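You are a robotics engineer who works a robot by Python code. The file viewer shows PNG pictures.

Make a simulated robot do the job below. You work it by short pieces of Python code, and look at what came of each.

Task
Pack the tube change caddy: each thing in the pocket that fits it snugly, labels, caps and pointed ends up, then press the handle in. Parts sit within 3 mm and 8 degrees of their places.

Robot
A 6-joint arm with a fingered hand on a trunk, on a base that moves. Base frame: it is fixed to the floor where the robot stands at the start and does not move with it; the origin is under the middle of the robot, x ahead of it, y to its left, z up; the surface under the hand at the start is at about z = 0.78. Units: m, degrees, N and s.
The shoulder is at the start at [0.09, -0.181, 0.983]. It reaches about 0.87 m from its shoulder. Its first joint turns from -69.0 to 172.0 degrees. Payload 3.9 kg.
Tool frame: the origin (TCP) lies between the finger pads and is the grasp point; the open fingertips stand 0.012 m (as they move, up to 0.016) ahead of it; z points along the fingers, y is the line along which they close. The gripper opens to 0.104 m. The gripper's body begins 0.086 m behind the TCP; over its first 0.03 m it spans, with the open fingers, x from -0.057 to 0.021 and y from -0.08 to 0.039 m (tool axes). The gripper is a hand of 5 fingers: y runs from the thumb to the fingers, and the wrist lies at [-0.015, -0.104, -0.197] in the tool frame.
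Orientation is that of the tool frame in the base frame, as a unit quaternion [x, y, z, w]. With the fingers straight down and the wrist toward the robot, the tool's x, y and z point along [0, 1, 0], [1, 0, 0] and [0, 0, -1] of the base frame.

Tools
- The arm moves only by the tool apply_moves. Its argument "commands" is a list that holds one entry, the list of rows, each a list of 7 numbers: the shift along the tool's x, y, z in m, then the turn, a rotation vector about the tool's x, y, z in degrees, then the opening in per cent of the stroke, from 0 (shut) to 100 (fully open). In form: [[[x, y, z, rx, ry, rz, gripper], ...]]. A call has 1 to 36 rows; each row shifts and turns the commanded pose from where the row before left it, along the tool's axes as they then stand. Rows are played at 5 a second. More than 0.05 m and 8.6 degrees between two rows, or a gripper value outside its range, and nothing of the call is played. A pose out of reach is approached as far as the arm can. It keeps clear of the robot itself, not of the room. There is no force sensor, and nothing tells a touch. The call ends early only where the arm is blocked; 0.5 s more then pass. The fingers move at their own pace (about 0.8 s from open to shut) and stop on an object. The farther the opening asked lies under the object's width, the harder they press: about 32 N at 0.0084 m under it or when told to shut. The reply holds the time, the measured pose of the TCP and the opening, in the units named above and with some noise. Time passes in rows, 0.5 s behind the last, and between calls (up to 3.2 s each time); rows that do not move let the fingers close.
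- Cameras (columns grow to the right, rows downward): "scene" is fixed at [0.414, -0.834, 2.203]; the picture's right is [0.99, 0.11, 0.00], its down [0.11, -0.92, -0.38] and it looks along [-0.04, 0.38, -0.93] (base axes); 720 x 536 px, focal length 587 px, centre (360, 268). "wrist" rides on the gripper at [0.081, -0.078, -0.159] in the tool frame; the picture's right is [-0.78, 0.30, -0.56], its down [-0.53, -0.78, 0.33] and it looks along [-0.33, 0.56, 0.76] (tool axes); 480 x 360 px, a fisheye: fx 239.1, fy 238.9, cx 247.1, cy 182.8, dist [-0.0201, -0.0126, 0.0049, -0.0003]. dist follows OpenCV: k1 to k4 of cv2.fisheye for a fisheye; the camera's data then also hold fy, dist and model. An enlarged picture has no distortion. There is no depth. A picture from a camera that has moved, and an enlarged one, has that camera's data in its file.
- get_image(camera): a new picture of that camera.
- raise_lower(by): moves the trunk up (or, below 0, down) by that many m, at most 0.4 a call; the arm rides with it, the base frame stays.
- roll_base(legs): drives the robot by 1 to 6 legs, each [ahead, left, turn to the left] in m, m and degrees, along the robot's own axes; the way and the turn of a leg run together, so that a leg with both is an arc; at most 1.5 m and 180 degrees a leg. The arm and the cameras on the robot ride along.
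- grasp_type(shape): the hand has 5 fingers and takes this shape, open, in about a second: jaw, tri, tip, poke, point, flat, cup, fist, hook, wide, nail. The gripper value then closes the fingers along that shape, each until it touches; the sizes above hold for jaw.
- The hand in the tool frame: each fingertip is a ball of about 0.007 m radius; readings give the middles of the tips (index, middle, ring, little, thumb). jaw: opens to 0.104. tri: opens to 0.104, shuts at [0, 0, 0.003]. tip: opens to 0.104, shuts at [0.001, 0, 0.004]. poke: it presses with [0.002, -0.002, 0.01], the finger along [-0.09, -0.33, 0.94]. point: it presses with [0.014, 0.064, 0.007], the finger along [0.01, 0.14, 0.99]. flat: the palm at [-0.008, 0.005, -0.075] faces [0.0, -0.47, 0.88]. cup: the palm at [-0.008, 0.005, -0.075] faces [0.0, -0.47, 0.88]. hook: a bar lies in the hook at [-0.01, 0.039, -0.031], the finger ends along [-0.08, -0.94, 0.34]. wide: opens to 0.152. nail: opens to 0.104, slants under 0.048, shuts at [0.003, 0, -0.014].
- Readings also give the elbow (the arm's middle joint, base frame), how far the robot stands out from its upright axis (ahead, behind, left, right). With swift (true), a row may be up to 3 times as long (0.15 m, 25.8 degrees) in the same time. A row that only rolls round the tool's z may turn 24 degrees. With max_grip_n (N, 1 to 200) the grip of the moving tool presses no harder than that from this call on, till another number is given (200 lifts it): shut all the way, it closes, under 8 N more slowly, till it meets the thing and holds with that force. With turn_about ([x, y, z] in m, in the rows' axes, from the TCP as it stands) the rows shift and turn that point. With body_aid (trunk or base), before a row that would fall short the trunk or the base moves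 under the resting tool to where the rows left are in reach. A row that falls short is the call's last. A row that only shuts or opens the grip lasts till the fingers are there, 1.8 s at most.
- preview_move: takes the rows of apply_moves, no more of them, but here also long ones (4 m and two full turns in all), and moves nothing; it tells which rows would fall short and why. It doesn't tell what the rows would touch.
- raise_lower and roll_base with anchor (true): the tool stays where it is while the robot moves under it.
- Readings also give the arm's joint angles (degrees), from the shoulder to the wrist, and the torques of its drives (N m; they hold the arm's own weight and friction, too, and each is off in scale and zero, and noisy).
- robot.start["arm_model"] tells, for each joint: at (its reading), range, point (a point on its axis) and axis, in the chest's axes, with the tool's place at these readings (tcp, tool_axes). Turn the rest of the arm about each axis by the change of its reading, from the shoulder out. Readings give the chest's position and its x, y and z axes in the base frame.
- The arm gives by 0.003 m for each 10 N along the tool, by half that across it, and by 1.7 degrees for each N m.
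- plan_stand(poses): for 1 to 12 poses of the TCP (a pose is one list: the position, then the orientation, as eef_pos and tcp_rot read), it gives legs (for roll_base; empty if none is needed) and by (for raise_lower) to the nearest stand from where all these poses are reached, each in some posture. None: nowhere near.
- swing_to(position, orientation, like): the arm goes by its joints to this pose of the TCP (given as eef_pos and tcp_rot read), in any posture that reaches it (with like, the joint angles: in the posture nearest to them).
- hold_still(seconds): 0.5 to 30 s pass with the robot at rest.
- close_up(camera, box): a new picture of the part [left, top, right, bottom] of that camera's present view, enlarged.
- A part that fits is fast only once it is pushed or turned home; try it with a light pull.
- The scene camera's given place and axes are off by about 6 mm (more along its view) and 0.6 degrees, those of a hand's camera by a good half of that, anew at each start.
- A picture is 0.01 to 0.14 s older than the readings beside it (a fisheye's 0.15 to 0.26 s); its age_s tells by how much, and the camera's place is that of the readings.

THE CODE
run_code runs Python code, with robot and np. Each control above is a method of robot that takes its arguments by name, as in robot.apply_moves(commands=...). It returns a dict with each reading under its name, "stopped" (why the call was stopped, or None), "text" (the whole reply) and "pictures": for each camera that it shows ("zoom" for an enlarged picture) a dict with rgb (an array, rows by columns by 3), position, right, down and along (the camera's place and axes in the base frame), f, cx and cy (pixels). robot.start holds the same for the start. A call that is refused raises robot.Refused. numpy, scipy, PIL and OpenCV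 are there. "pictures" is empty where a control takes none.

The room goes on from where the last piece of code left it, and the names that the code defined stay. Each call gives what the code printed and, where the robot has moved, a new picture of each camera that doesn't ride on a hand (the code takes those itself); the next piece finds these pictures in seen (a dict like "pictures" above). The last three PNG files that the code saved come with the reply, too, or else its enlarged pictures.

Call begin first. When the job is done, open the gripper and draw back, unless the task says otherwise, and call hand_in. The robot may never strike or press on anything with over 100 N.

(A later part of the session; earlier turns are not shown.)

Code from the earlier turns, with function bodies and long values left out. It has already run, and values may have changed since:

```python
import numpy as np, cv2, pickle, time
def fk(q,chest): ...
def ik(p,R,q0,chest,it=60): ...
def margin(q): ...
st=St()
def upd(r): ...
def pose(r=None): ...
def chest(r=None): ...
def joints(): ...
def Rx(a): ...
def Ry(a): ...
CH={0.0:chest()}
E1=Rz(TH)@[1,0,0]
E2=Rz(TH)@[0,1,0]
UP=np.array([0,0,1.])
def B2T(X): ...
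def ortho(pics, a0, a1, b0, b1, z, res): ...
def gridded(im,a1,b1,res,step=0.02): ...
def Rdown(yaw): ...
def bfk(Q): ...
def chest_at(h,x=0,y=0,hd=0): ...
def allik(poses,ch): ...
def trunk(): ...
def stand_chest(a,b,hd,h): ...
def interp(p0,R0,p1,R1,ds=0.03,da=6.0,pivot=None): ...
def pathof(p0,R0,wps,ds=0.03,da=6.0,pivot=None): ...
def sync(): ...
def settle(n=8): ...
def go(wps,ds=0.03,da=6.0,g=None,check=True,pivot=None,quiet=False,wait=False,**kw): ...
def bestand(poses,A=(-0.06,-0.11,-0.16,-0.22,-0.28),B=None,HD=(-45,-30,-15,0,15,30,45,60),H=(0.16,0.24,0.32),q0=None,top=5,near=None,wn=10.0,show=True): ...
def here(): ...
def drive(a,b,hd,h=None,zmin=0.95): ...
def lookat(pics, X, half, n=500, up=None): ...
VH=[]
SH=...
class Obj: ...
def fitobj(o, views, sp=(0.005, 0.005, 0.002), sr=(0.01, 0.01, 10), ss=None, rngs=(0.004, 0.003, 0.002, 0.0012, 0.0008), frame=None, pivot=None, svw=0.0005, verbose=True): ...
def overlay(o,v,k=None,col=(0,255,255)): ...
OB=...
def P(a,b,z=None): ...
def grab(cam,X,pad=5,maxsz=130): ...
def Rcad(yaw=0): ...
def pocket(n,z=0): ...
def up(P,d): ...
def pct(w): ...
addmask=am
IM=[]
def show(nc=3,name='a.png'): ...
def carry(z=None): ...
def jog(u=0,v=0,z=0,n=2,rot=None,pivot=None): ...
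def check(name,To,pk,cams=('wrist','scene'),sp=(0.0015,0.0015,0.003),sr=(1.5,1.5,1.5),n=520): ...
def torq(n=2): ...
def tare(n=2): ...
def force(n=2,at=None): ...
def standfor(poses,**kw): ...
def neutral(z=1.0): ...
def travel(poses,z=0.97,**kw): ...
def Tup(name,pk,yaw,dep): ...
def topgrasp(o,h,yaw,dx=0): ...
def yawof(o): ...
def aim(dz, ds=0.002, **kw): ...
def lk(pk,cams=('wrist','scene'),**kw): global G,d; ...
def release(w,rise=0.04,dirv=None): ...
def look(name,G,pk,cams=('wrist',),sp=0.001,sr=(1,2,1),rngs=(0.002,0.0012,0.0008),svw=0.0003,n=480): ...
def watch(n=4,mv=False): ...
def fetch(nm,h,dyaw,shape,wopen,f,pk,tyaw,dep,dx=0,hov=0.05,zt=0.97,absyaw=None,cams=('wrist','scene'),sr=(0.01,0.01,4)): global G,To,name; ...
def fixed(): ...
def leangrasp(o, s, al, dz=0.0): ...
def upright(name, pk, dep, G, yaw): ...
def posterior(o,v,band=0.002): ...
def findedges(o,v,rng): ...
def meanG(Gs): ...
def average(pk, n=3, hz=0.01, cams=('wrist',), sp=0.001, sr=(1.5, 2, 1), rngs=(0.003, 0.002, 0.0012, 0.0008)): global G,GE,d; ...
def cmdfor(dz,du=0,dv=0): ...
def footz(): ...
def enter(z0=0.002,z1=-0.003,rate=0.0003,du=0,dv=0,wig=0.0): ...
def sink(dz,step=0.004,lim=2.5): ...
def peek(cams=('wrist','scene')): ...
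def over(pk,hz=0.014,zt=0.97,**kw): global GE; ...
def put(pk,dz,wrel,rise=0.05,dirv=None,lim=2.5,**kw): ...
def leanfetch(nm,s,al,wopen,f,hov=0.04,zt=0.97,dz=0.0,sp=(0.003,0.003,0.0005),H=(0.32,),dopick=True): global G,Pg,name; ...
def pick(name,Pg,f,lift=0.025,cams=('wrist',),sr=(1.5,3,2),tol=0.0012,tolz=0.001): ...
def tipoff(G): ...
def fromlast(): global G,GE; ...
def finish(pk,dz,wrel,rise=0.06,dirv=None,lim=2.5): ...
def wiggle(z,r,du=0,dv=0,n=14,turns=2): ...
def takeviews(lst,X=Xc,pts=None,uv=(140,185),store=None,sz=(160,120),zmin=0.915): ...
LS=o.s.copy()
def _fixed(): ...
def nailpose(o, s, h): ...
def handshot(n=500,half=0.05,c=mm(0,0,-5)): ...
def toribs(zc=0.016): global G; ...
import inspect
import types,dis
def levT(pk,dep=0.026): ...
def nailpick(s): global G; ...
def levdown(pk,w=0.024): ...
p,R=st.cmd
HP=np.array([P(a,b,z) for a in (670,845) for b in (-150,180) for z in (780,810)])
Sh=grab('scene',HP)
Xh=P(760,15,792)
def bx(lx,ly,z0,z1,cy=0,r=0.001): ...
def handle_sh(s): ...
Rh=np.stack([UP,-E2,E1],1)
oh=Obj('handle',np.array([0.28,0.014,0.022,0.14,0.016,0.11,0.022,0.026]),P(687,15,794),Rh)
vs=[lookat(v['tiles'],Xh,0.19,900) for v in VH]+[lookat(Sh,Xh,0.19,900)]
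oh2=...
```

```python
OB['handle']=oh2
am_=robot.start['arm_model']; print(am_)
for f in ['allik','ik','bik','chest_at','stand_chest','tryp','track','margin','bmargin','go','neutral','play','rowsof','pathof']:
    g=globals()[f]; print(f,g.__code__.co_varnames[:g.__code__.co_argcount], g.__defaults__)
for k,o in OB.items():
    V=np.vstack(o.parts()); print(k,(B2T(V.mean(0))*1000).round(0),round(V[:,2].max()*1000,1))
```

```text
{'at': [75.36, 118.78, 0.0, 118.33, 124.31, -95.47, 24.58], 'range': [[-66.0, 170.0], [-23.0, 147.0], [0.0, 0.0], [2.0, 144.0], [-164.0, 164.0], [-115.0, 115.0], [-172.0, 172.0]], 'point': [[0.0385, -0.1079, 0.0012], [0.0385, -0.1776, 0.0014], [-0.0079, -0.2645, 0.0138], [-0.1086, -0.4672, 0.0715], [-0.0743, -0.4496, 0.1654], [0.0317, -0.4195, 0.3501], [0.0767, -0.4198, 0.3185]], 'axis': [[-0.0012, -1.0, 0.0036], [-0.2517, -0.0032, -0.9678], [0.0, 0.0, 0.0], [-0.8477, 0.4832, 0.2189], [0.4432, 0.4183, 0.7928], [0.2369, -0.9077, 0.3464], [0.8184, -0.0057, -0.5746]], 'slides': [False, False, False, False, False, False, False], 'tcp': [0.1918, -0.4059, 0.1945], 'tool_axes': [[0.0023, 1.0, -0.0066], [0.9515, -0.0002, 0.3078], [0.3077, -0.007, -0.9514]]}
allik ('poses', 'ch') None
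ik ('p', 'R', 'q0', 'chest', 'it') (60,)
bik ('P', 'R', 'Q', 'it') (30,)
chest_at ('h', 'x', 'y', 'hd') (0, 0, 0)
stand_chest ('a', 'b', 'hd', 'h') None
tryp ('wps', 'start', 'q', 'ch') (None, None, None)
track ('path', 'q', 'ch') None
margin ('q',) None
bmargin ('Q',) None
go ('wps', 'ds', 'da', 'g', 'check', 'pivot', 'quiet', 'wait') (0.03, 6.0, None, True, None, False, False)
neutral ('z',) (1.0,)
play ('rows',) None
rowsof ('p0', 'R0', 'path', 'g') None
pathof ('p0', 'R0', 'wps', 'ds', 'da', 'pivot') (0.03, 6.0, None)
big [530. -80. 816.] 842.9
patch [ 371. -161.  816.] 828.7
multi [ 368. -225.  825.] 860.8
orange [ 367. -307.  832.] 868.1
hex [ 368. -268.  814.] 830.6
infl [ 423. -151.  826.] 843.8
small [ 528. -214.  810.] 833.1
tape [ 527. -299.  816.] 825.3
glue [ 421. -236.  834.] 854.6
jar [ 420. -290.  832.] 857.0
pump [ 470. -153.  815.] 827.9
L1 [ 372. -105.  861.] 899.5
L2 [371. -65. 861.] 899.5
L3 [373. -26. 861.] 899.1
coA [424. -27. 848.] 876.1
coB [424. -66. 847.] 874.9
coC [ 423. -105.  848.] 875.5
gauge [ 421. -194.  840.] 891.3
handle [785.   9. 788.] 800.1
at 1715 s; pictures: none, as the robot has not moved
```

```python
HS=oh2.s.copy(); HS[0]=0.2798
mid=(pocket('sockL',0)+pocket('sockR',0))/2; print((B2T(mid)*1000).round(1),(B2T(pocket('sockL',0))*1000).round(1),(B2T(pocket('sockR',0))*1000).round(1))
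U=Rcad(0)[:,0]; Vv=Rcad(0)[:,1]; print(U,E1)
RB=np.stack([-Vv,-UP,U],1)
for hh in ((0.16,),(0.24,),(0.32,)):
  r=allik([(mid+UP*0.11,RB)],stand_chest(-0.25,-0.05,10,hh[0])); print(hh,r)
```

```text
[ 469.9 -164.6  814.9] [472.1 -24.7 814.9] [ 467.8 -304.6  814.9]
[ 0.9344 -0.3562 -0.    ] [ 0.9397 -0.342   0.    ]
Traceback (most recent call last):
  File "code136", line 6, in <module>
    r=allik([(mid+UP*0.11,RB)],stand_chest(-0.25,-0.05,10,hh[0])); print(hh,r)
                               ~~~~~~~~~~~^^^^^^^^^^^^^^^^^^^^^^
KeyError: np.float64(0.2798)
at 1715 s; pictures: none, as the robot has not moved
```

```python
HSZ=HS.copy()
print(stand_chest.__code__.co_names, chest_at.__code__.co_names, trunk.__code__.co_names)
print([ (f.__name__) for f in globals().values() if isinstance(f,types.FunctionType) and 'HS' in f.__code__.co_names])
dis.dis(chest_at)
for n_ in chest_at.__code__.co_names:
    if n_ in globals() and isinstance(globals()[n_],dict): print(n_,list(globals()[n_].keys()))
```

```text
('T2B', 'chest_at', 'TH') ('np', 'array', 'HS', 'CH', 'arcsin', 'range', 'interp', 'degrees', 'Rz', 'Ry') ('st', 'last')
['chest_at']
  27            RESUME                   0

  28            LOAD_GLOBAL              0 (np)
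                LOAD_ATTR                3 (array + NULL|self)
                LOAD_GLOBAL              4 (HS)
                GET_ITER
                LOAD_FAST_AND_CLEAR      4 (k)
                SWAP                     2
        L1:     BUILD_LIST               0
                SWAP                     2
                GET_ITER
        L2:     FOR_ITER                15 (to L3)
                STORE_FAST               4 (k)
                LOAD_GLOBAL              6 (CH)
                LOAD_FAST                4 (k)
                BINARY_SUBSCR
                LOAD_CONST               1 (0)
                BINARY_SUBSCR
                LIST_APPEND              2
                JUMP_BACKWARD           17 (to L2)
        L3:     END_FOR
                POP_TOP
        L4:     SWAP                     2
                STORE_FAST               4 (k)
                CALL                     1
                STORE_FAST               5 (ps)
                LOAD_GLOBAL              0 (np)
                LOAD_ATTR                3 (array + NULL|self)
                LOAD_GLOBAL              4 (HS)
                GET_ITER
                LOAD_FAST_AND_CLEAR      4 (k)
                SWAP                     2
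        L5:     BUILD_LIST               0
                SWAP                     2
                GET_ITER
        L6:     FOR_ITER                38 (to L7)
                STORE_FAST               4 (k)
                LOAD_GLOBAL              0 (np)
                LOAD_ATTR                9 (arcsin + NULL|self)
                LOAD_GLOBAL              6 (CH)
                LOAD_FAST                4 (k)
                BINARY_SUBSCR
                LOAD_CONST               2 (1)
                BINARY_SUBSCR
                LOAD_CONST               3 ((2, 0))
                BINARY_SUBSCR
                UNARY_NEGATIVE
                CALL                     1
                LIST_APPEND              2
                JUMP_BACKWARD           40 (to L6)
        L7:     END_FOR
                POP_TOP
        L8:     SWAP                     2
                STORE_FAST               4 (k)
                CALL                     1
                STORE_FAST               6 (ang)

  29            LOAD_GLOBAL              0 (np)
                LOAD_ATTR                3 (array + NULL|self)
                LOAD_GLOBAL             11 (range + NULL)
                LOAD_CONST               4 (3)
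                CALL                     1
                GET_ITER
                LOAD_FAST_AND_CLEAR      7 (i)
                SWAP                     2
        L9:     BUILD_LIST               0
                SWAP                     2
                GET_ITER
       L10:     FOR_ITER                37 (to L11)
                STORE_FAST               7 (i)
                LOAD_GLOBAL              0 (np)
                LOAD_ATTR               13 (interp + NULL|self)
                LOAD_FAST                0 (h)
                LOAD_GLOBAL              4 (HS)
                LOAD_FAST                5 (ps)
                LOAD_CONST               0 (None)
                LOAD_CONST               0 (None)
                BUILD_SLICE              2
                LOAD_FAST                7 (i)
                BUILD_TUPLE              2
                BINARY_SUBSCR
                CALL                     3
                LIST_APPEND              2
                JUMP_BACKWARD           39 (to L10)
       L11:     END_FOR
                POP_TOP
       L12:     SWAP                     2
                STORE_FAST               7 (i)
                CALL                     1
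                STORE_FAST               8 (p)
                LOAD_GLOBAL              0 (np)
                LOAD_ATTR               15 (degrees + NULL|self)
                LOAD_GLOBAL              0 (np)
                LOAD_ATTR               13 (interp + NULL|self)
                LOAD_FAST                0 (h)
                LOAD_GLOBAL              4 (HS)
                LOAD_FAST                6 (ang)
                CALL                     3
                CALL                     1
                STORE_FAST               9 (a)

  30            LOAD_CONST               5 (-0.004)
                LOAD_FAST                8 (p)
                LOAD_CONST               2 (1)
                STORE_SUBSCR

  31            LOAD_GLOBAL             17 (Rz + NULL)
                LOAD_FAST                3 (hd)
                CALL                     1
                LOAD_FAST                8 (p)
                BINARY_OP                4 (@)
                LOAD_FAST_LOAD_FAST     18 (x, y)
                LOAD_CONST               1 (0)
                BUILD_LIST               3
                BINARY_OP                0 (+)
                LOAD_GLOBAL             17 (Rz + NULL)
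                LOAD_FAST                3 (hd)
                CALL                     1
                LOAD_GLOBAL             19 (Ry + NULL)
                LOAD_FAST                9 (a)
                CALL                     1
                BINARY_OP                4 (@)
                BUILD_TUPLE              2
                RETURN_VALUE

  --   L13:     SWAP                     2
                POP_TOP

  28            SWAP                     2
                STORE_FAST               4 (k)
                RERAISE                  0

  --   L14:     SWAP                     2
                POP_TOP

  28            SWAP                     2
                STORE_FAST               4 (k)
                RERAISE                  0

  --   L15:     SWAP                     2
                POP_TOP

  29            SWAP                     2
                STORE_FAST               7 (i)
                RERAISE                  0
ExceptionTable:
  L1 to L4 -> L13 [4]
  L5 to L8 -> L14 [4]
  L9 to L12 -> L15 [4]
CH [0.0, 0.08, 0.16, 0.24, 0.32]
at 1715 s; pictures: none, as the robot has not moved
```

```python
HS=sorted(CH.keys())
print(np.abs(stand_chest(*here())[0]-chest()[0]).max())
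for hh in (0.16,0.24,0.32):
  r=allik([(mid+UP*0.11,RB)],stand_chest(-0.25,-0.05,10,hh)); print(hh,r)
```

```text
[-0.2758, -0.1417,  1.3301],
         [-0.2268, -0.14  ,  1.2437],
         [-0.0869, -0.1404,  1.0567],
         [ 0.0078, -0.1489,  1.0213],
         [ 0.2063, -0.2312,  1.0294],
         [ 0.2474, -0.2468,  0.9963]],

        [[-0.2637, -0.0731,  1.3299],
         [-0.2758, -0.1417,  1.3301],
         [-0.2279, -0.1397,  1.2431],
         [-0.0904, -0.1395,  1.0544],
         [ 0.0041, -0.1479,  1.0182],
         [ 0.2027, -0.2302,  1.0247],
         [ 0.2438, -0.2457,  0.9916]],

        [[-0.2637, -0.0731,  1.3299],
         [-0.2758, -0.1417,  1.3301],
         [-0.2279, -0.1397,  1.2431],
         [-0.0904, -0.1395,  1.0544],
         [ 0.0041, -0.1479,  1.0182],
         [ 0.2027, -0.2302,  1.0247],
         [ 0.2438, -0.2457,  0.9916]],

        [[-0.2637, -0.0731,  1.3299],
         [-0.2758, -0.1417,  1.3301],
         [-0.2268, -0.14  ,  1.2437],
         [-0.0869, -0.1404,  1.0567],
         [ 0.0078, -0.1489,  1.0213],
         [ 0.2063, -0.2312,  1.0294],
         [ 0.2474, -0.2468,  0.9963]],

        [[-0.2637, -0.0731,  1.3299],
         [-0.2758, -0.1417,  1.3301],
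         [-0.2268, -0.14  ,  1.2437],
         [-0.0869, -0.1404,  1.0567],
         [ 0.0078, -0.1489,  1.0213],
         [ 0.2063, -0.2312,  1.0294],
         [ 0.2474, -0.2468,  0.9963]],

        [[-0.2637, -0.0731,  1.3299],
         [-0.2758, -0.1417,  1.3301],
         [-0.2279, -0.1397,  1.2431],
         [-0.0904, -0.1395,  1.0544],
         [ 0.0041, -0.1479,  1.0182],
         [ 0.2027, -0.2302,  1.0247],
         [ 0.2438, -0.2457,  0.9916]],

        [[-0.2637, -0.0731,  1.3299],
         [-0.2758, -0.1417,  1.3301],
         [-0.2321, -0.1635,  1.2436],
         [-0.1044, -0.2189,  1.0561],
         [-0.0093, -0.2453,  1.0324],
         [ 0.2043, -0.2333,  1.0545],
         [ 0.2479, -0.2379,  1.0213]],

        [[-0.2637, -0.0731,  1.3299],
         [-0.2758, -0.1417,  1.3301],
         [-0.2321, -0.1635,  1.2436],
         [-0.1044, -0.2189,  1.0561],
         [-0.0093, -0.2453,  1.0324],
         [ 0.2043, -0.2333,  1.0545],
         [ 0.2479, -0.2379,  1.0213]],

        [[-0.2637, -0.0731,  1.3299],
         [-0.2758, -0.1417,  1.3301],
         [-0.2321, -0.1635,  1.2436],
         [-0.1044, -0.2189,  1.0561],
         [-0.0093, -0.2453,  1.0324],
         [ 0.2043, -0.2333,  1.0545],
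         [ 0.2479, -0.2379,  1.0213]],

        [[-0.2637, -0.0731,  1.3299],
         [-0.2758, -0.1417,  1.3301],
         [-0.2268, -0.14  ,  1.2437],
         [-0.0869, -0.1404,  1.0567],
         [ 0.0078, -0.1489,  1.0213],
         [ 0.2063, -0.2312,  1.0294],
         [ 0.2474, -0.2468,  0.9963]],

        [[-0.2637, -0.0731,  1.3299],
         [-0.2758, -0.1417,  1.3301],
         [-0.2268, -0.14  ,  1.2437],
         [-0.0869, -0.1404,  1.0567],
         [ 0.0078, -0.1489,  1.0213],
         [ 0.2063, -0.2312,  1.0294],
         [ 0.2474, -0.2468,  0.9963]],

        [[-0.2637, -0.0731,  1.3299],
         [-0.2758, -0.1417,  1.3301],
         [-0.2279, -0.1397,  1.2431],
         [-0.0904, -0.1395,  1.0544],
         [ 0.0041, -0.1479,  1.0182],
         [ 0.2027, -0.2302,  1.0247],
         [ 0.2438, -0.2457,  0.9916]],

        [[-0.2637, -0.0731,  1.3299],
         [-0.2758, -0.1417,  1.3301],
         [-0.2321, -0.1635,  1.2436],
         [-0.1044, -0.2189,  1.0561],
         [-0.0093, -0.2453,  1.0324],
         [ 0.2043, -0.2333,  1.0545],
         [ 0.2479, -0.2379,  1.0213]],

        [[-0.2637, -0.0731,  1.3299],
         [-0.2758, -0.1417,  1.3301],
         [-0.2319, -0.1629,  1.2436],
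         [-0.1035, -0.217 ,  1.0561],
         [-0.0085, -0.243 ,  1.0317],
         [ 0.2061, -0.235 ,  1.0189],
         [ 0.2451, -0.2585,  0.9881]],

        [[-0.2637, -0.0731,  1.3299],
         [-0.2758, -0.1417,  1.3301],
         [-0.2319, -0.1629,  1.2436],
         [-0.1035, -0.217 ,  1.0561],
         [-0.0085, -0.243 ,  1.0317],
         [ 0.2061, -0.235 ,  1.0189],
         [ 0.2451, -0.2585,  0.9881]],

        [[-0.2637, -0.0731,  1.3299],
         [-0.276 , -0.1417,  1.3302],
         [-0.2104, -0.2081,  1.3642],
         [-0.0457, -0.3652,  1.4163],
         [ 0.013 , -0.3927,  1.3381],
         [ 0.0691, -0.4638,  1.143 ],
         [ 0.1181, -0.4859,  1.1315]],

        [[-0.2637, -0.0731,  1.3299],
         [-0.276 , -0.1417,  1.3302],
         [-0.2104, -0.2081,  1.3642],
         [-0.0457, -0.3652,  1.4163],
         [ 0.013 , -0.3928,  1.3382],
         [ 0.0693, -0.4641,  1.1432],
         [ 0.1183, -0.4861,  1.1313]],

        [[-0.2637, -0.0731,  1.3299],
         [-0.276 , -0.1417,  1.3302],
         [-0.2104, -0.2081,  1.3642],
         [-0.0457, -0.3652,  1.4163],
         [ 0.0179, -0.3989,  1.3447],
         [ 0.152 , -0.3815,  1.1774],
         [ 0.1948, -0.4114,  1.1601]],

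        [[-0.2637, -0.0731,  1.3299],
         [-0.2758, -0.1417,  1.3301],
         [-0.2268, -0.14  ,  1.2437],
         [-0.0869, -0.1404,  1.0567],
         [ 0.0078, -0.1489,  1.0213],
         [ 0.2063, -0.2312,  1.0294],
         [ 0.2474, -0.2468,  0.9963]],

        [[-0.2637, -0.0731,  1.3299],
         [-0.2758, -0.1417,  1.3301],
         [-0.2268, -0.14  ,  1.2437],
         [-0.0869, -0.1404,  1.0567],
         [ 0.0078, -0.1489,  1.0213],
         [ 0.2063, -0.2312,  1.0294],
         [ 0.2474, -0.2468,  0.9963]],

        [[-0.2637, -0.0731,  1.3299],
         [-0.2758, -0.1417,  1.3301],
         [-0.2279, -0.1397,  1.2431],
         [-0.0904, -0.1395,  1.0544],
         [ 0.0041, -0.1479,  1.0182],
         [ 0.2027, -0.2302,  1.0247],
         [ 0.2438, -0.2457,  0.9916]],

        [[-0.2637, -0.0731,  1.3299],
         [-0.276 , -0.1417,  1.3302],
         [-0.2104, -0.2081,  1.3642],
         [-0.0457, -0.3652,  1.4163],
         [ 0.0179, -0.3989,  1.3447],
         [ 0.1521, -0.3816,  1.1775],
         [ 0.1949, -0.4115,  1.1602]],

        [[-0.2637, -0.0731,  1.3299],
         [-0.2758, -0.1417,  1.3301],
         [-0.2321, -0.1635,  1.2436],
         [-0.1044, -0.2189,  1.0561],
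         [-0.0093, -0.2453,  1.0324],
         [ 0.2043, -0.2333,  1.0545],
         [ 0.2479, -0.2379,  1.0213]],

        [[-0.2637, -0.0731,  1.3299],
         [-0.2758, -0.1417,  1.3301],
         [-0.2321, -0.1635,  1.2436],
         [-0.1044, -0.2189,  1.0561],
         [-0.0093, -0.2453,  1.0324],
         [ 0.2043, -0.2333,  1.0545],
         [ 0.2479, -0.2379,  1.0213]],

        [[-0.2637, -0.0731,  1.3299],
         [-0.276 , -0.1417,  1.3302],
         [-0.2104, -0.2081,  1.3642],
         [-0.0457, -0.3652,  1.4163],
         [ 0.0179, -0.3989,  1.3447],
         [ 0.1521, -0.3816,  1.1775],
         [ 0.1949, -0.4114,  1.1601]],

        [[-0.2637, -0.0731,  1.3299],
         [-0.2758, -0.1417,  1.3301],
         [-0.2321, -0.1635,  1.2436],
         [-0.1044, -0.2189,  1.0561],
         [-0.0093, -0.2453,  1.0324],
         [ 0.2043, -0.2333,  1.0545],
         [ 0.2479, -0.2379,  1.0213]],

        [[-0.2637, -0.0731,  1.3299],
         [-0.276 , -0.1417,  1.3302],
         [-0.2104, -0.2081,  1.3642],
         [-0.0457, -0.3652,  1.4163],
         [ 0.013 , -0.3928,  1.3382],
         [ 0.0693, -0.4641,  1.1432],
         [ 0.1183, -0.4861,  1.1313]],

        [[-0.2637, -0.0731,  1.3299],
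         [-0.2758, -0.1417,  1.3301],
         [-0.2268, -0.14  ,  1.2437],
         [-0.0869, -0.1404,  1.0567],
         [ 0.0078, -0.1489,  1.0213],
         [ 0.2063, -0.2312,  1.0294],
         [ 0.2474, -0.2468,  0.9963]],

        [[-0.2637, -0.0731,  1.3299],
         [-0.2758, -0.1417,  1.3301],
         [-0.2321, -0.1635,  1.2436],
         [-0.1044, -0.2189,  1.0561],
         [-0.0093, -0.2453,  1.0324],
         [ 0.2043, -0.2333,  1.0545],
         [ 0.2479, -0.2379,  1.0213]],

        [[-0.2637, -0.0731,  1.3299],
         [-0.2758, -0.1417,  1.3301],
         [-0.2319, -0.1629,  1.2436],
         [-0.1035, -0.217 ,  1.0561],
         [-0.0085, -0.243 ,  1.0317],
         [ 0.2061, -0.235 ,  1.0189],
         [ 0.2451, -0.2585,  0.9881]]]]))
at 1715 s; pictures: none, as the robot has not moved
```

```python
print([getattr(x,'shape',None) for x in r],[getattr(x,'dtype',None) for x in r])
def sols(p,R,ch):
    r=allik([(p,R)],ch); Q=r[0][0]; ok=r[1][0]; out=[]
    for q,k in zip(Q,ok):
        p2,R2=fk(q,ch)[:2]
        if np.linalg.norm(p2-p)<0.002 and np.abs(R2-R).max()<0.02 and not any(np.abs(q-x).max()<3 for x in out): out.append(q)
    return out
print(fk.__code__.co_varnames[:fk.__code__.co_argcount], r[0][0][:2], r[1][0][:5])
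```

```text
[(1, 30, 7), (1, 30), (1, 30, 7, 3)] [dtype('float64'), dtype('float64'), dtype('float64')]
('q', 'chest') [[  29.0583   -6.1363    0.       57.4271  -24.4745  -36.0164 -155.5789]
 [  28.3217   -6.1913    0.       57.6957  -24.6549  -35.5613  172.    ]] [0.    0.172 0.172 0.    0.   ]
at 1715 s; pictures: none, as the robot has not moved
```

```python
def sols(p,R,ch):
    r=allik([(p,R)],ch); out=[]
    for q,e in zip(r[0][0],r[1][0]):
        if e<0.002 and not any(np.abs(q-x).max()<3 for x in out): out.append(q)
    return out
for hh in (0.16,0.32):
  for a_,b_,hd_ in [(-0.3,-0.05,0),(-0.3,-0.15,20),(-0.3,-0.3,40),(-0.3,0.09,0),(-0.25,-0.45,50),(-0.3,0.09,-20)]:
    ch=stand_chest(a_,b_,hd_,hh)
    print(hh,a_,b_,hd_,[(np.delete(q,2).round(0).astype(int).tolist(),round(margin(q))) for q in sols(mid+UP*0.11,RB,ch)])
```

```text
0.16 -0.3 -0.05 0 [([49, -17, 64, -21, -56, -170], 2)]
0.16 -0.3 -0.15 20 [([42, -6, 76, -25, -64, -157], 15)]
0.16 -0.3 -0.3 40 [([42, 2, 74, -31, -69, -140], 25)]
0.16 -0.3 0.09 0 [([48, 14, 66, -164, 57, -6], 0)]
0.16 -0.25 -0.45 50 [([48, -3, 63, -43, -72, -127], 20), ([46, 10, 79, 151, 81, 41], 13)]
0.16 -0.3 0.09 -20 []
0.32 -0.3 -0.05 0 []
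0.32 -0.3 -0.15 20 [([40, -4, 36, -41, -31, -131], 19)]
0.32 -0.3 -0.3 40 [([40, 3, 34, -48, -40, -111], 26), ([38, 12, 51, 154, 48, 47], 10)]
0.32 -0.3 0.09 0 []
0.32 -0.25 -0.45 50 [([55, 0, 4, -68, -42, -82], 2), ([48, 6, 37, 138, 52, 64], 26)]
0.32 -0.3 0.09 -20 []
at 1715 s; pictures: none, as the robot has not moved
```

```python
name='handle'; o=OB[name]
zb=HSZ[3]-HSZ[4]/2; gc=o.p+o.R[:,2]*zb; print((B2T(gc)*1000).round(1))
Rg=Rdown(-0.6); Pg=(np.r_[gc[:2],0.796],Rg); print(Rg.round(3))
r=bestand([up(Pg,0.15),up(Pg,0.04),Pg],A=(-0.05,-0.07,-0.1),B=np.arange(-0.3,0.1,0.04),HD=range(0,91,10),H=(0.16,0.24,0.32),top=12)
print(r[0])
S=grab('scene',np.array([P(a,b,785) for a in (290,660) for b in (-760,-350)]))
IM.clear(); IM.append(gridded(ortho(S,0.28,0.68,-0.78,-0.34,0.786,0.0005),0.68,-0.34,0.0005))
S=grab('scene',np.array([P(a,b,785) for a in (290,660) for b in (0,420)]))
IM.append(gridded(ortho(S,0.28,0.68,-0.0,0.44,0.786,0.0005),0.68,0.44,0.0005)); show(2)
```

```text
[817.4   8.4 788.3]
[[ 0.352  0.936  0.   ]
 [ 0.936 -0.352  0.   ]
 [ 0.     0.    -1.   ]]
(-0.05, -0.02, 60.0, 0.16) 15.2 [ 44.  57.  61.  23. -79.  33.] [ 37.  49.  47.  20. -59.  35.]
(-0.05, -0.06, 60.0, 0.16) 10.1 [ 52.  50.  55.  14. -79.  31.] [ 45.  44.  41.  12. -58.  35.]
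(-0.05, 0.06, 50.0, 0.16) 9.5 [ 55.  48.  55.  17. -77.  22.] [ 47.  42.  40.  16. -56.  24.]
(-0.05, -0.14, 70.0, 0.16) 8.2 [ 48.  56.  54.  17. -79.  38.] [ 42.  49.  38.  14. -58.  42.]
(-0.05, 0.02, 50.0, 0.16) 6.0 [ 59.  43.  52.  11. -77.  23.] [ 52.  38.  36.  10. -55.  25.]
(-0.07, 0.02, 60.0, 0.16) 5.9 [ 47.  59.  53.  26. -74.  27.] [ 43.  51.  35.  22. -53.  27.]
(-0.05, -0.1, 60.0, 0.16) 1.9 [ 60.  44.  48.   6. -77.  30.] [ 54.  39.  30.   5. -55.  35.]
(-0.07, -0.02, 60.0, 0.16) 0.4 [ 55.  53.  48.  17. -75.  26.] [ 51.  46.  29.  14. -52.  27.]
(-0.05, -0.02, 50.0, 0.16) -0.3 [ 64.  38.  47.   5. -76.  23.] [ 59.  34.  28.   4. -52.  27.]
((-0.05, -0.02, 60.0, 0.16), np.float64(15.17481931506955), array([[ 44.249 ,  56.5991,   0.    ,  60.5605,  23.3077, -78.7986,  33.1716],
       [ 36.3019,  51.7817,   0.    ,  53.3402,  21.8375, -64.7586,  36.1876],
       [ 36.9767,  48.807 ,   0.    ,  46.9685,  19.5889, -58.6707,  35.405 ]]))
at 1715 s; pictures: a.png
```

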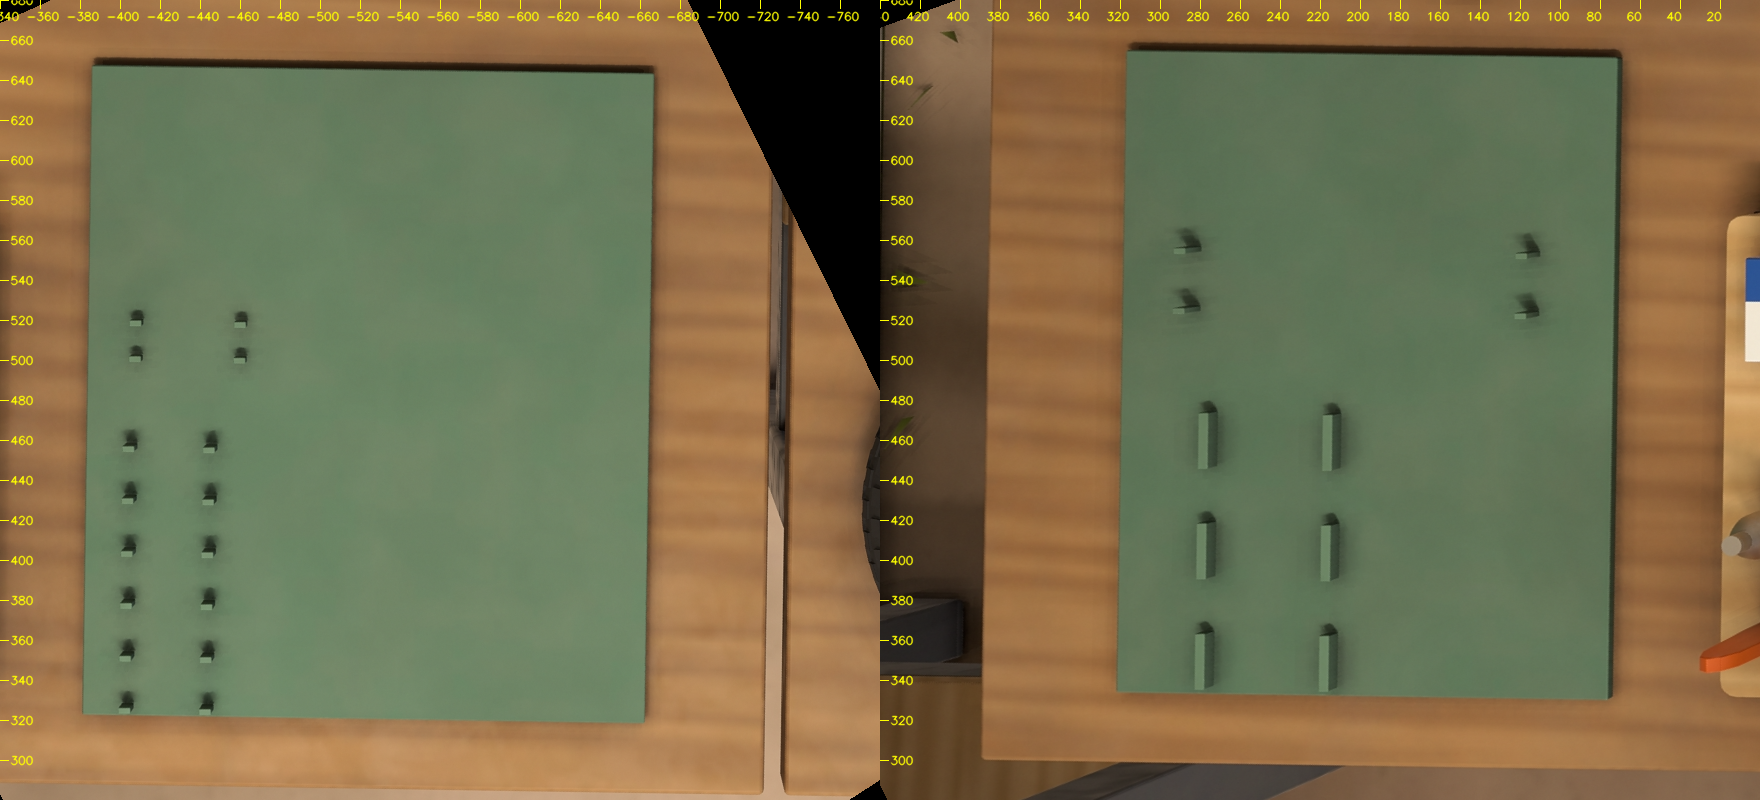

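```python
def armpts(q,ch):
    r=bfk(np.array([q])); return r
rr=bfk(r[0][2]); print([x.shape for x in rr])
def apts(Q,ch):
    X=bfk(np.atleast_2d(Q))[2]; return X@ch[1].T+ch[0]
ch=stand_chest(*r[0][0]); X=apts(r[0][2],ch)
for x in X: print((B2T(x)*1000).round(0).astype(int).tolist() if x.ndim==1 else [(B2T(y)*1000).round(0).astype(int).tolist() for y in x])
r=bestand([up(Pg,0.10),up(Pg,0.04),Pg],A=(-0.045,-0.05,-0.06),B=np.arange(-0.1,0.1,0.02),HD=range(45,76,5),H=(0.16,0.2,0.24),top=12)
for rr in r[:4]:
    ch=stand_chest(*rr[0]); print(rr[0],[(B2T(y)*1000).round(0).astype(int).tolist() for y in apts(rr[2][-1],ch)[0]])
```

```text
[(3, 3), (3, 3, 3), (3, 7, 3), (3, 7, 3)]
[[64, -46, 1162], [124, -81, 1162], [213, -93, 1120], [433, -101, 1041], [526, -62, 1053], [713, -5, 1143], [746, -6, 1099]]
[[64, -46, 1162], [124, -81, 1162], [208, -93, 1110], [416, -98, 1003], [510, -63, 991], [713, -5, 1033], [746, -6, 989]]
[[64, -46, 1162], [124, -81, 1162], [206, -89, 1107], [411, -85, 994], [505, -55, 971], [713, -5, 993], [746, -6, 949]]
(-0.045, 0.04, 55.0, 0.16) 17.0 [ 38.  55.  61.  26. -72.  32.] [ 36.  49.  49.  22. -58.  31.]
(-0.045, -0.02, 60.0, 0.16) 15.9 [ 36.  56.  62.  25. -73.  37.] [ 34.  49.  50.  20. -60.  37.]
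(-0.045, 0.02, 55.0, 0.16) 15.8 [ 42.  52.  59.  22. -73.  31.] [ 39.  46.  48.  19. -59.  31.]
(-0.045, -0.08, 65.0, 0.16) 15.6 [ 37.  56.  60.  23. -74.  41.] [ 35.  50.  48.  18. -60.  41.]
(-0.045, -0.04, 60.0, 0.16) 15.6 [ 41.  53.  59.  21. -74.  36.] [ 38.  47.  47.  17. -60.  37.]
(-0.05, -0.02, 60.0, 0.16) 15.2 [ 39.  55.  59.  24. -73.  36.] [ 37.  49.  47.  20. -59.  35.]
(-0.05, 0.06, 55.0, 0.16) 14.7 [ 37.  57.  60.  29. -71.  31.] [ 36.  50.  48.  25. -57.  29.]
(-0.05, 0.04, 55.0, 0.16) 14.6 [ 41.  54.  58.  25. -72.  30.] [ 39.  48.  46.  21. -57.  30.]
(-0.045, 0.0, 55.0, 0.16) 14.1 [ 45.  49.  57.  18. -74.  31.] [ 42.  44.  46.  15. -59.  32.]
(-0.045, 0.06, 55.0, 0.16) 13.6 [ 34.  58.  62.  30. -71.  33.] [ 33.  51.  51.  26. -58.  31.]
(-0.045, 0.08, 50.0, 0.16) 13.5 [ 45.  50.  57.  23. -72.  25.] [ 42.  45.  45.  20. -57.  25.]
(-0.05, -0.08, 65.0, 0.16) 13.3 [ 39.  56.  57.  22. -73.  39.] [ 38.  49.  45.  17. -59.  39.]
(-0.045, 0.04, 55.0, 0.16) [[66, 4, 1162], [123, -36, 1162], [204, -52, 1106], [406, -67, 990], [502, -42, 970], [713, -5, 993], [746, -6, 949]]
(-0.045, -0.02, 60.0, 0.16) [[69, -46, 1162], [129, -81, 1162], [211, -92, 1106], [413, -94, 990], [507, -61, 969], [713, -5, 993], [746, -6, 949]]
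(-0.045, 0.02, 55.0, 0.16) [[66, -16, 1162], [123, -56, 1162], [204, -66, 1105], [407, -69, 989], [502, -43, 968], [713, -5, 993], [746, -6, 949]]
(-0.045, -0.08, 65.0, 0.16) [[71, -96, 1162], [134, -126, 1162], [216, -129, 1107], [419, -113, 992], [511, -75, 970], [713, -5, 993], [746, -6, 949]]
at 1715 s; pictures: none, as the robot has not moved
```

```python
def pitchpose(c,ang,yaw=0):
    # tool at c, pitched up from straight down by ang about the bar
    R=Rdown(yaw); return c,R@Rx(-ang)
print(pitchpose(P(420,197,913),90)[1].round(2))
cS=P(420,197,913)
path=[pitchpose(cS+UP*0.06,a_) for a_ in (0,15,30,45,60,75,90)]+[pitchpose(cS,90),pitchpose(cS-E1*0.05,90)]
r=bestand(path,A=(-0.2,-0.25,-0.3,-0.35,-0.4),B=np.arange(-0.3,0.1,0.06),HD=range(-20,91,10),H=(0.16,0.24,0.32),top=12)
for rr in r[:4]:
    ch=stand_chest(*rr[0]); print(rr[0],[(B2T(y)*1000).round(0).astype(int).tolist() for y in apts(rr[2][-2],ch)[0]]); print(np.delete(rr[2],2,1).round(0).astype(int).tolist())
```

```text
[[ 0.34  0.    0.94]
 [ 0.94 -0.   -0.34]
 [ 0.    1.   -0.  ]]
(-0.25, 0.0, 70.0, 0.24) 15.0 [  9.  57. 105.  23. -97.  75.] [   1.   22.   60. -112.  -85.  132.]
(-0.25, 0.06, 60.0, 0.24) 14.9 [  18.   42.  104.   11. -100.   59.] [   0.   20.   63. -119.  -79.  136.]
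(-0.25, 0.06, 50.0, 0.24) 14.6 [ 34.  20.  93.  -8. -98.  41.] [   8.   12.   58. -132.  -74.  140.]
(-0.25, 0.0, 60.0, 0.24) 12.5 [  31.   28.   93.   -3. -100.   50.] [  10.   15.   54. -125.  -79.  135.]
(-0.2, 0.0, 70.0, 0.24) 11.3 [   5.   56.  115.   21. -104.   81.] [  -3.   18.   67. -115.  -86.  128.]
(-0.2, -0.06, 60.0, 0.24) 10.8 [  35.   15.   91.  -17. -102.   47.] [  14.    7.   51. -131.  -82.  132.]
(-0.3, 0.06, 60.0, 0.24) 10.1 [ 25.  42.  92.  11. -94.  53.] [   7.   23.   53. -119.  -78.  141.]
(-0.2, 0.0, 50.0, 0.24) 9.7 [ 36.   7.  92. -21. -99.  39.] [  11.    4.   57. -138.  -76.  136.]
(-0.2, 0.0, 60.0, 0.24) 9.1 [  26.   24.  103.   -7. -106.   50.] [   4.   11.   63. -127.  -80.  131.]
(-0.2, 0.06, 60.0, 0.24) 8.6 [  14.   40.  114.    9. -106.   62.] [  -5.   15.   70. -122.  -80.  132.]
(-0.2, 0.06, 50.0, 0.24) 8.5 [  29.   16.  103.  -12. -104.   40.] [   2.    9.   66. -134.  -74.  136.]
(-0.2, -0.12, 80.0, 0.24) 8.4 [  18.   46.  100.   10. -107.   74.] [   9.   18.   52. -112.  -91.  126.]
(-0.25, 0.0, 70.0, 0.24) [[-139, -23, 1246], [-74, -47, 1246], [-30, -55, 1157], [81, -47, 952], [136, -1, 880], [223, 182, 809], [267, 182, 842]]
[[9, 57, 105, 23, -97, 75], [4, 50, 108, 0, -94, 76], [1, 41, 107, -23, -86, 76], [-2, 35, 101, -45, -77, 83], [-4, 32, 92, -67, -72, 96], [-3, 30, 81, -87, -73, 112], [1, 30, 66, -104, -79, 127], [6, 26, 50, -111, -83, 138], [1, 22, 60, -112, -85, 132]]
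(-0.25, 0.06, 60.0, 0.24) [[-145, 18, 1246], [-84, -16, 1246], [-47, -29, 1156], [56, -34, 946], [117, 7, 876], [223, 182, 809], [267, 182, 842]]
[[18, 42, 104, 11, -100, 59], [11, 37, 108, -7, -91, 61], [5, 32, 108, -28, -80, 65], [0, 28, 103, -49, -68, 76], [-2, 26, 94, -72, -62, 94], [-2, 27, 83, -93, -64, 114], [2, 27, 69, -112, -73, 130], [7, 23, 53, -119, -78, 141], [0, 20, 63, -119, -79, 136]]
(-0.25, 0.06, 50.0, 0.24) [[-154, 1, 1246], [-100, -44, 1246], [-65, -43, 1154], [37, -20, 945], [100, 19, 875], [223, 182, 809], [267, 182, 842]]
[[34, 20, 93, -8, -98, 41], [25, 16, 98, -22, -85, 43], [18, 13, 99, -37, -70, 50], [12, 11, 95, -57, -56, 66], [8, 13, 87, -83, -49, 91], [8, 16, 77, -107, -54, 117], [12, 18, 63, -126, -66, 135], [16, 15, 47, -132, -74, 145], [8, 12, 58, -132, -74, 140]]
(-0.25, 0.0, 60.0, 0.24) [[-145, -42, 1246], [-84, -76, 1246], [-45, -72, 1155], [61, -35, 950], [118, 7, 879], [223, 182, 809], [267, 182, 842]]
[[31, 28, 93, -3, -100, 50], [23, 24, 98, -19, -89, 52], [17, 20, 98, -36, -76, 58], [11, 18, 94, -56, -64, 71], [8, 18, 86, -79, -59, 92], [8, 20, 75, -100, -62, 113], [12, 21, 61, -119, -72, 130], [16, 18, 44, -124, -78, 141], [10, 15, 54, -125, -79, 135]]
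at 1715 s; pictures: none, as the robot has not moved
```

```python
IM.clear()
neutral(1.05); print(B2T(pose()[0]),joints().round(0))
drive(-0.12,-0.02,60)
ch=stand_chest(-0.048,-0.02,60,0.16)
# raise the hand before the trunk sinks
p,R=st.cmd
for z in (1.2,1.17,1.15):
    try:
        go((np.r_[p[:2],z],R),wait=True); break
    except RuntimeError as e: print(z,e)
print(B2T(pose()[0]),joints().round(0))
```

```text
[ 0.2954 -0.1061  1.0484] [  4.  28.   0. 125.  29. -65. -57.]
base [-0.12  -0.027 59.9  ] trunk 0.316 tcp [0.4027 0.2538 1.0488]
at [0.4026 0.2544 1.2003] err mm [0.4 0.1 0.3] deg [ 0.   0.1 -0.1] q [ 24  36   0 133  39 -87 -46] w 0.0265
[0.4026 0.2544 1.2003] [ 24.  36.   0. 133.  39. -87. -46.]
at 1723 s; pictures: scene
```

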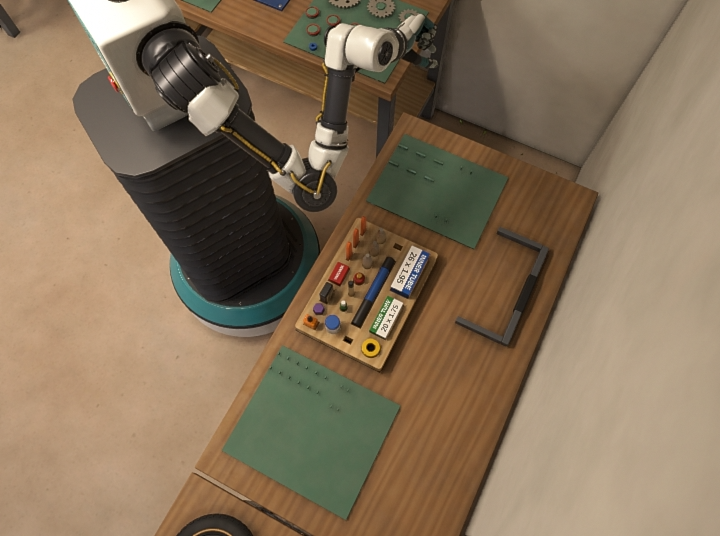

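```python
def armclear(q,ch,rad=(0.05,0.055,0.045,0.04,0.04)):
    X=apts(q,ch)[0]; pts=[]; rs=[]
    segs=[(X[2],X[3],0.05),(X[3],X[4],0.055),(X[4],X[5],0.042),(X[5],X[6],0.042)]
    for a_,b_,r_ in segs:
        for t in np.linspace(0,1,8): pts.append(a_+t*(b_-a_)); rs.append(r_)
    pts=np.array(pts); rs=np.array(rs); best=(9,None)
    for k,o in OB.items():
        if k==name: continue
        V=np.vstack(o.parts()); dd=(np.linalg.norm(pts[:,None]-V[None],axis=2).min(1)-rs).min()
        if dd<best[0]: best=(dd,k)
    T=np.array([B2T(x) for x in pts]); dt=np.hypot(np.maximum(0.295-T[:,0],0),np.maximum(T[:,2]-0.786,0))-rs
    if dt.min()<best[0]: best=(dt.min(),'table')
    return round(best[0]*1000),best[1]
def simpath(wps,ch,start,q):
    path=pathof(*start,wps,0.03,6.0); out=[]
    for p_,R_ in path:
        q=ik(p_,R_,q,ch); q=q[0] if isinstance(q,tuple) else q
        out.append(q)
    Q=np.array(out); cl=[armclear(q,ch) for q in Q]
    e=np.linalg.norm(fk(Q[-1],ch)[0]-wps[-1][0])
    print('min clear',min(cl),'min margin',round(min(margin(q) for q in Q),1),'max step',np.abs(np.diff(Q,axis=0)).max().round(1) if len(Q)>1 else 0,'end',np.delete(Q[-1],2).round(0),'err',round(e*1000,1))
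    return Q
P1=(P(640,30,1150),Rdown(0))
Q=simpath([P1],chest(),st.cmd,joints())
ch2=stand_chest(-0.12,-0.027,60,0.16); print(armclear(Q[-1],ch2),B2T(fk(Q[-1],ch2)[0]),[(B2T(y)*1000).round(0).astype(int).tolist() for y in apts(Q[-1],ch2)[0]])
ch3=stand_chest(-0.048,-0.02,60,0.16); print(armclear(Q[-1],ch3),B2T(fk(Q[-1],ch3)[0]))
Q2=simpath([up(Pg,0.10),Pg],ch3,fk(Q[-1],ch3)[:2],Q[-1])
```

```text
min clear (160, 'L1') min margin 11.7 max step 10.3 end [ 25.  63.  92.  32. -95.  53.] err 0.0
(89, 'L1') [0.6444 0.0392 0.9533] [[-6, -53, 1162], [54, -88, 1162], [138, -120, 1120], [349, -168, 1031], [417, -96, 1053], [548, 40, 1155], [580, 36, 1110]]
(87, 'gauge') [0.7164 0.0462 0.9533]
min clear (45, 'L1') min margin 24.4 max step 8.4 end [ 36.  49.  48.  20. -59.  36.] err 0.0
at 1723 s; pictures: none, as the robot has not moved
```

```python
IM.clear()
go(P1,wait=True)
upd(robot.grasp_type(shape='jaw')); sync()
drive(-0.12,-0.027,60,h=0.16); print(B2T(pose()[0]),armclear(joints(),chest()))
drive(-0.048,-0.02,60); print(B2T(pose()[0]),armclear(joints(),chest()))
Q2=simpath([up(Pg,0.12)],chest(),st.cmd,joints())
go(up(Pg,0.12),g=pct(0.05),wait=True)
def hviews(o,cams=('wrist','scene'),n=900,half=0.19):
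    settle(); out=[]; V=np.vstack(o.parts()); c=(V.max(0)+V.min(0))/2
    for cam in cams:
        S=grab(cam,np.vstack([V,V+0.01,V-0.01]))
        out.append(addmask(lookat(S,c,half,n),others=[x for k,x in OB.items() if k!='handle'],target=c))
    return out
VV=[hviews(OB[name])]
IM.extend(overlay(OB[name],v) for v in VV[0]); show(2)
```

```text
PREVIEW: row 8 (row 8: the arm can't take that pose from this posture; short by 0.011 m and 4.0 degrees; another posture of the arm reaches the last pose; with body_aid the robot looks for a place from which the rows are in reach)
Traceback (most recent call last):
  File "code146", line 2, in <module>
    go(P1,wait=True)
    ~~^^^^^^^^^^^^^^
RuntimeError: infeasible
at 1723 s; pictures: scene
```

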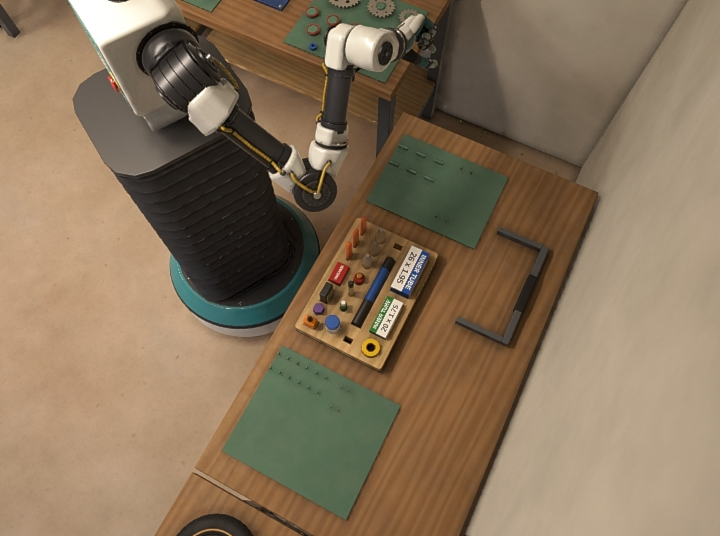

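```python
print(np.delete(Q,2,1).round(0).astype(int)[5:10].tolist())
p,R=st.cmd
W1=(P(520,150,1080),interp(p,R,P1[0],P1[1],0.5)[1]) if False else None
from scipy.spatial.transform import Rotation as Rot, Slerp
def slerp(Ra,Rb,t): return Ra@Rot.from_rotvec(t*Rot.from_matrix(Ra.T@Rb).as_rotvec()).as_matrix()
P1=(P(650,30,1130),Rdown(0))
W1=(P(520,150,1080),slerp(R,P1[1],0.4))
Q=simpath([W1,P1],chest(),st.cmd,joints()); print(Q[:,5].min())
go([W1,P1],wait=True)
```

```text
[[12, 56, 130, 30, -75, -3], [10, 59, 129, 29, -74, 5], [8, 63, 128, 28, -73, 12], [6, 67, 127, 28, -72, 21], [2, 74, 125, 29, -70, 31]]
min clear (160, 'L1') min margin 11.9 max step 8.0 end [ 25.  61.  89.  29. -92.  52.] err 0.0
-92.22774316418793
at [0.652  0.0298 1.1295] err mm [ 2.  -0.2 -0.5] deg [ 0.  -0.3  0. ] q [ 24  62   0  90  30 -92  53] w 0.0265
at 1729 s; pictures: scene
```

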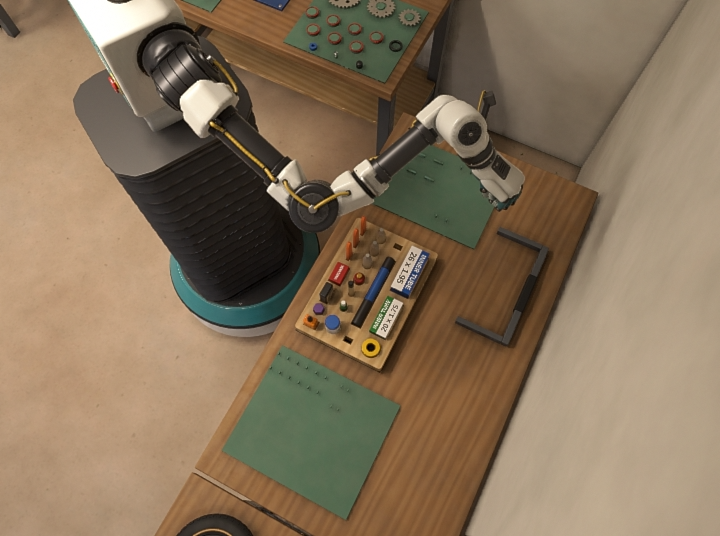

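```python
IM.clear()
upd(robot.grasp_type(shape='jaw')); sync()
drive(-0.12,-0.027,60,h=0.16,zmin=0.95); print(B2T(pose()[0]),armclear(joints(),chest()))
drive(-0.048,-0.02,60,zmin=0.92); print(B2T(pose()[0]),armclear(joints(),chest()))
Q2=simpath([up(Pg,0.12)],chest(),st.cmd,joints())
go(up(Pg,0.12),g=pct(0.05),wait=True)
def hviews(o,cams=('wrist','scene'),n=900,half=0.19):
    settle(); out=[]; V=np.vstack(o.parts()); c=(V.max(0)+V.min(0))/2
    for cam in cams:
        S=grab(cam,np.vstack([V,V+0.01,V-0.01]))
        out.append(addmask(lookat(S,c,half,n),others=[x for k,x in OB.items() if k!='handle'],target=c))
    return out
VV=[hviews(OB[name])]
IM.extend(overlay(OB[name],v) for v in VV[0]); show(2)
```

```text
base [-0.12  -0.027 59.9  ] trunk 0.16 tcp [0.6509 0.0307 0.9674]
[0.6509 0.0307 0.9674] (165, 'gauge')
base [-0.048 -0.021 59.9  ] trunk 0.159 tcp [0.7198 0.0384 0.969 ]
[0.7198 0.0384 0.969 ] (158, 'gauge')
min clear (84, 'L1') min margin 29.8 max step 10.9 end [ 41.  56.  61.  24. -76.  35.] err 0.0
at [0.8165 0.0055 0.9123] err mm [-1.  -3.  -3.7] deg [-0.2  0.3  0.2] q [ 39  57   0  62  25 -76  36] w 0.0504
at 1740 s; pictures: scene, a.png
```

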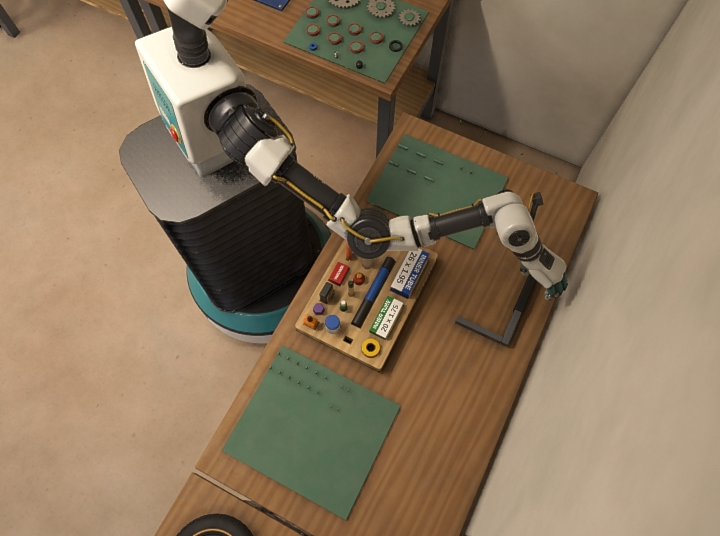

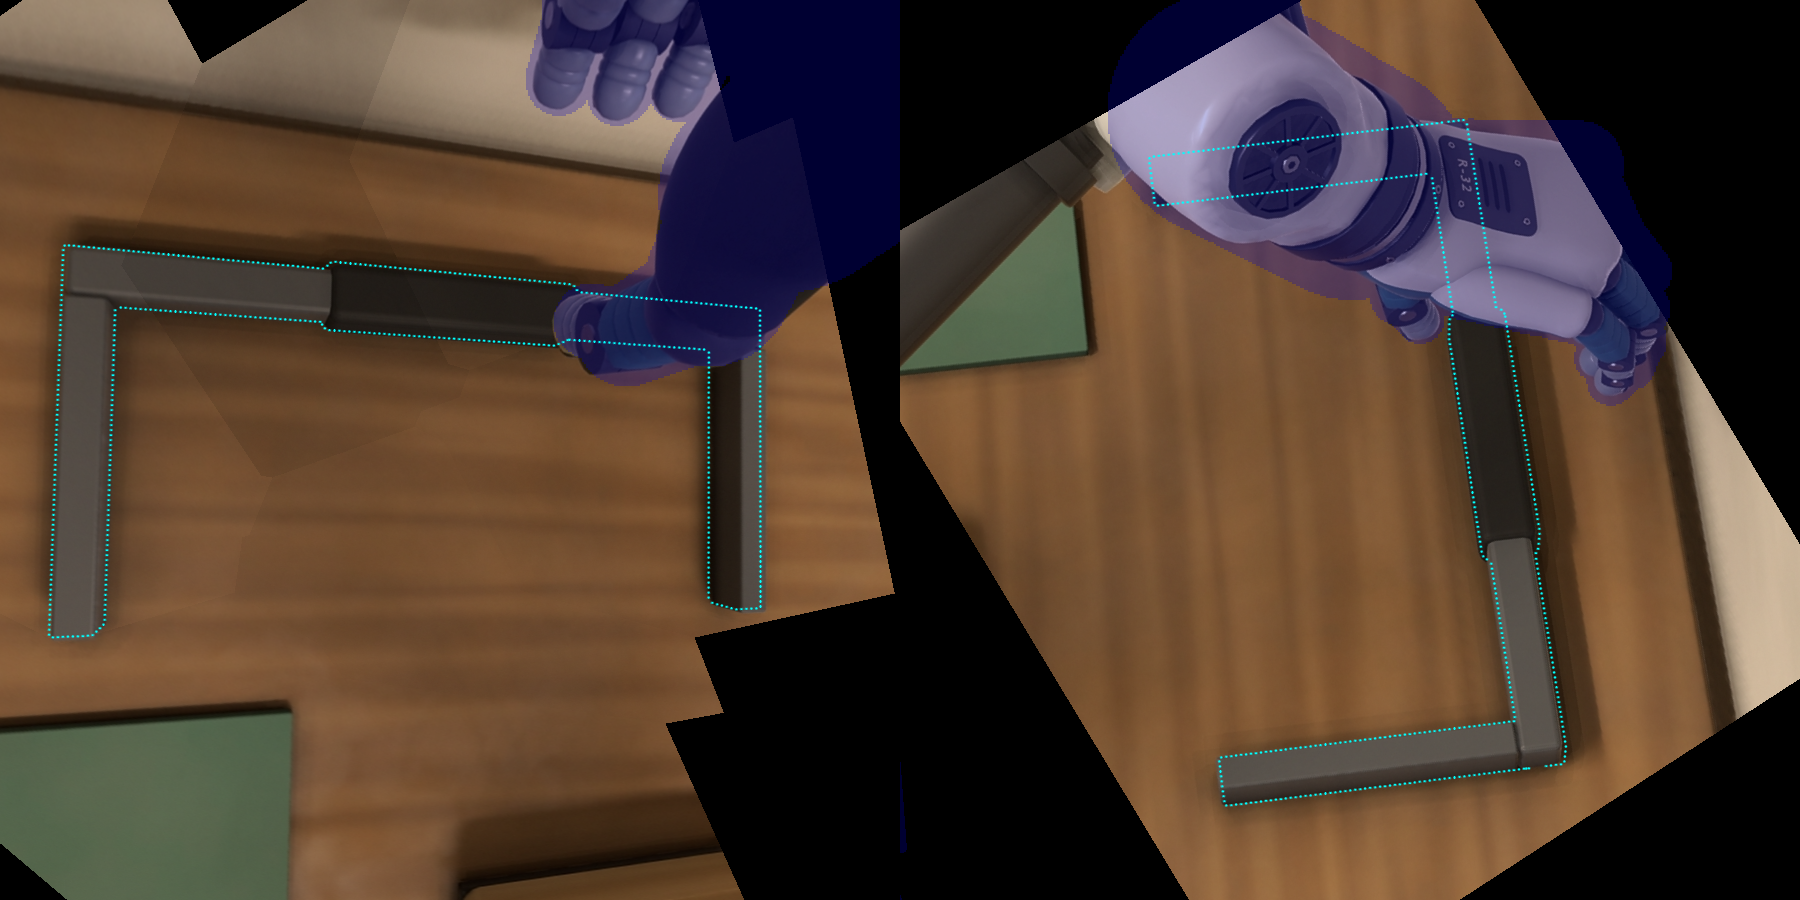

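```python
IM.clear()
go(up(Pg,0.04),ds=0.012,wait=True); print(armclear(joints(),chest()))
VV.append(hviews(OB[name]))
o=OB[name].copy(); o.s=o.s.copy(); o.s[0]=0.2798
o3=fitobj(o,[VV[0][0],VV[1][0],VV[1][1],vs[4]],sp=(0.003,0.003,0.003),sr=(0.3,0.5,1),ss=(0.0001,0.001,0.001,0.002,0.002,0.003,0.002,0.002),rngs=(0.003,0.002,0.0012,0.0008),svw=0.0008)
print((B2T(o3.p+o3.R[:,2]*(o3.s[3]-o3.s[4]/2))*1000).round(1), o3.sh if hasattr(o3,'sh') else None)
IM.extend(overlay(o3,v,k+1) for k,v in enumerate(VV[1])); show(2)
```

```text
at [0.8178 0.0092 0.8357] err mm [ 0.3  0.8 -0.3] deg [-0.2  0.3  0.2] q [ 36  52   0  56  22 -66  37] w 0.0504
(56, 'L1')
handle s=[279.8  14.4  19.8 139.7  18.1 106.8  23.8  23. ] p=[685.5   9.8 788.9] z=[ 1.    -0.014  0.017] x=[-0.017  0.001  1.   ] yaw=175.8 | inl 0.87 d [-0.9  0.   2.9  0.2  0.  -0.2] sd [0.3 0.3 0.3 0.  0.1 0. ]
[816.2   8.  791.1] [[ 0.001   0.0003]
 [-0.0003  0.0005]
 [ 0.0001  0.0008]
 [ 0.0002  0.0008]]
at 1745 s; pictures: scene, a.png
```

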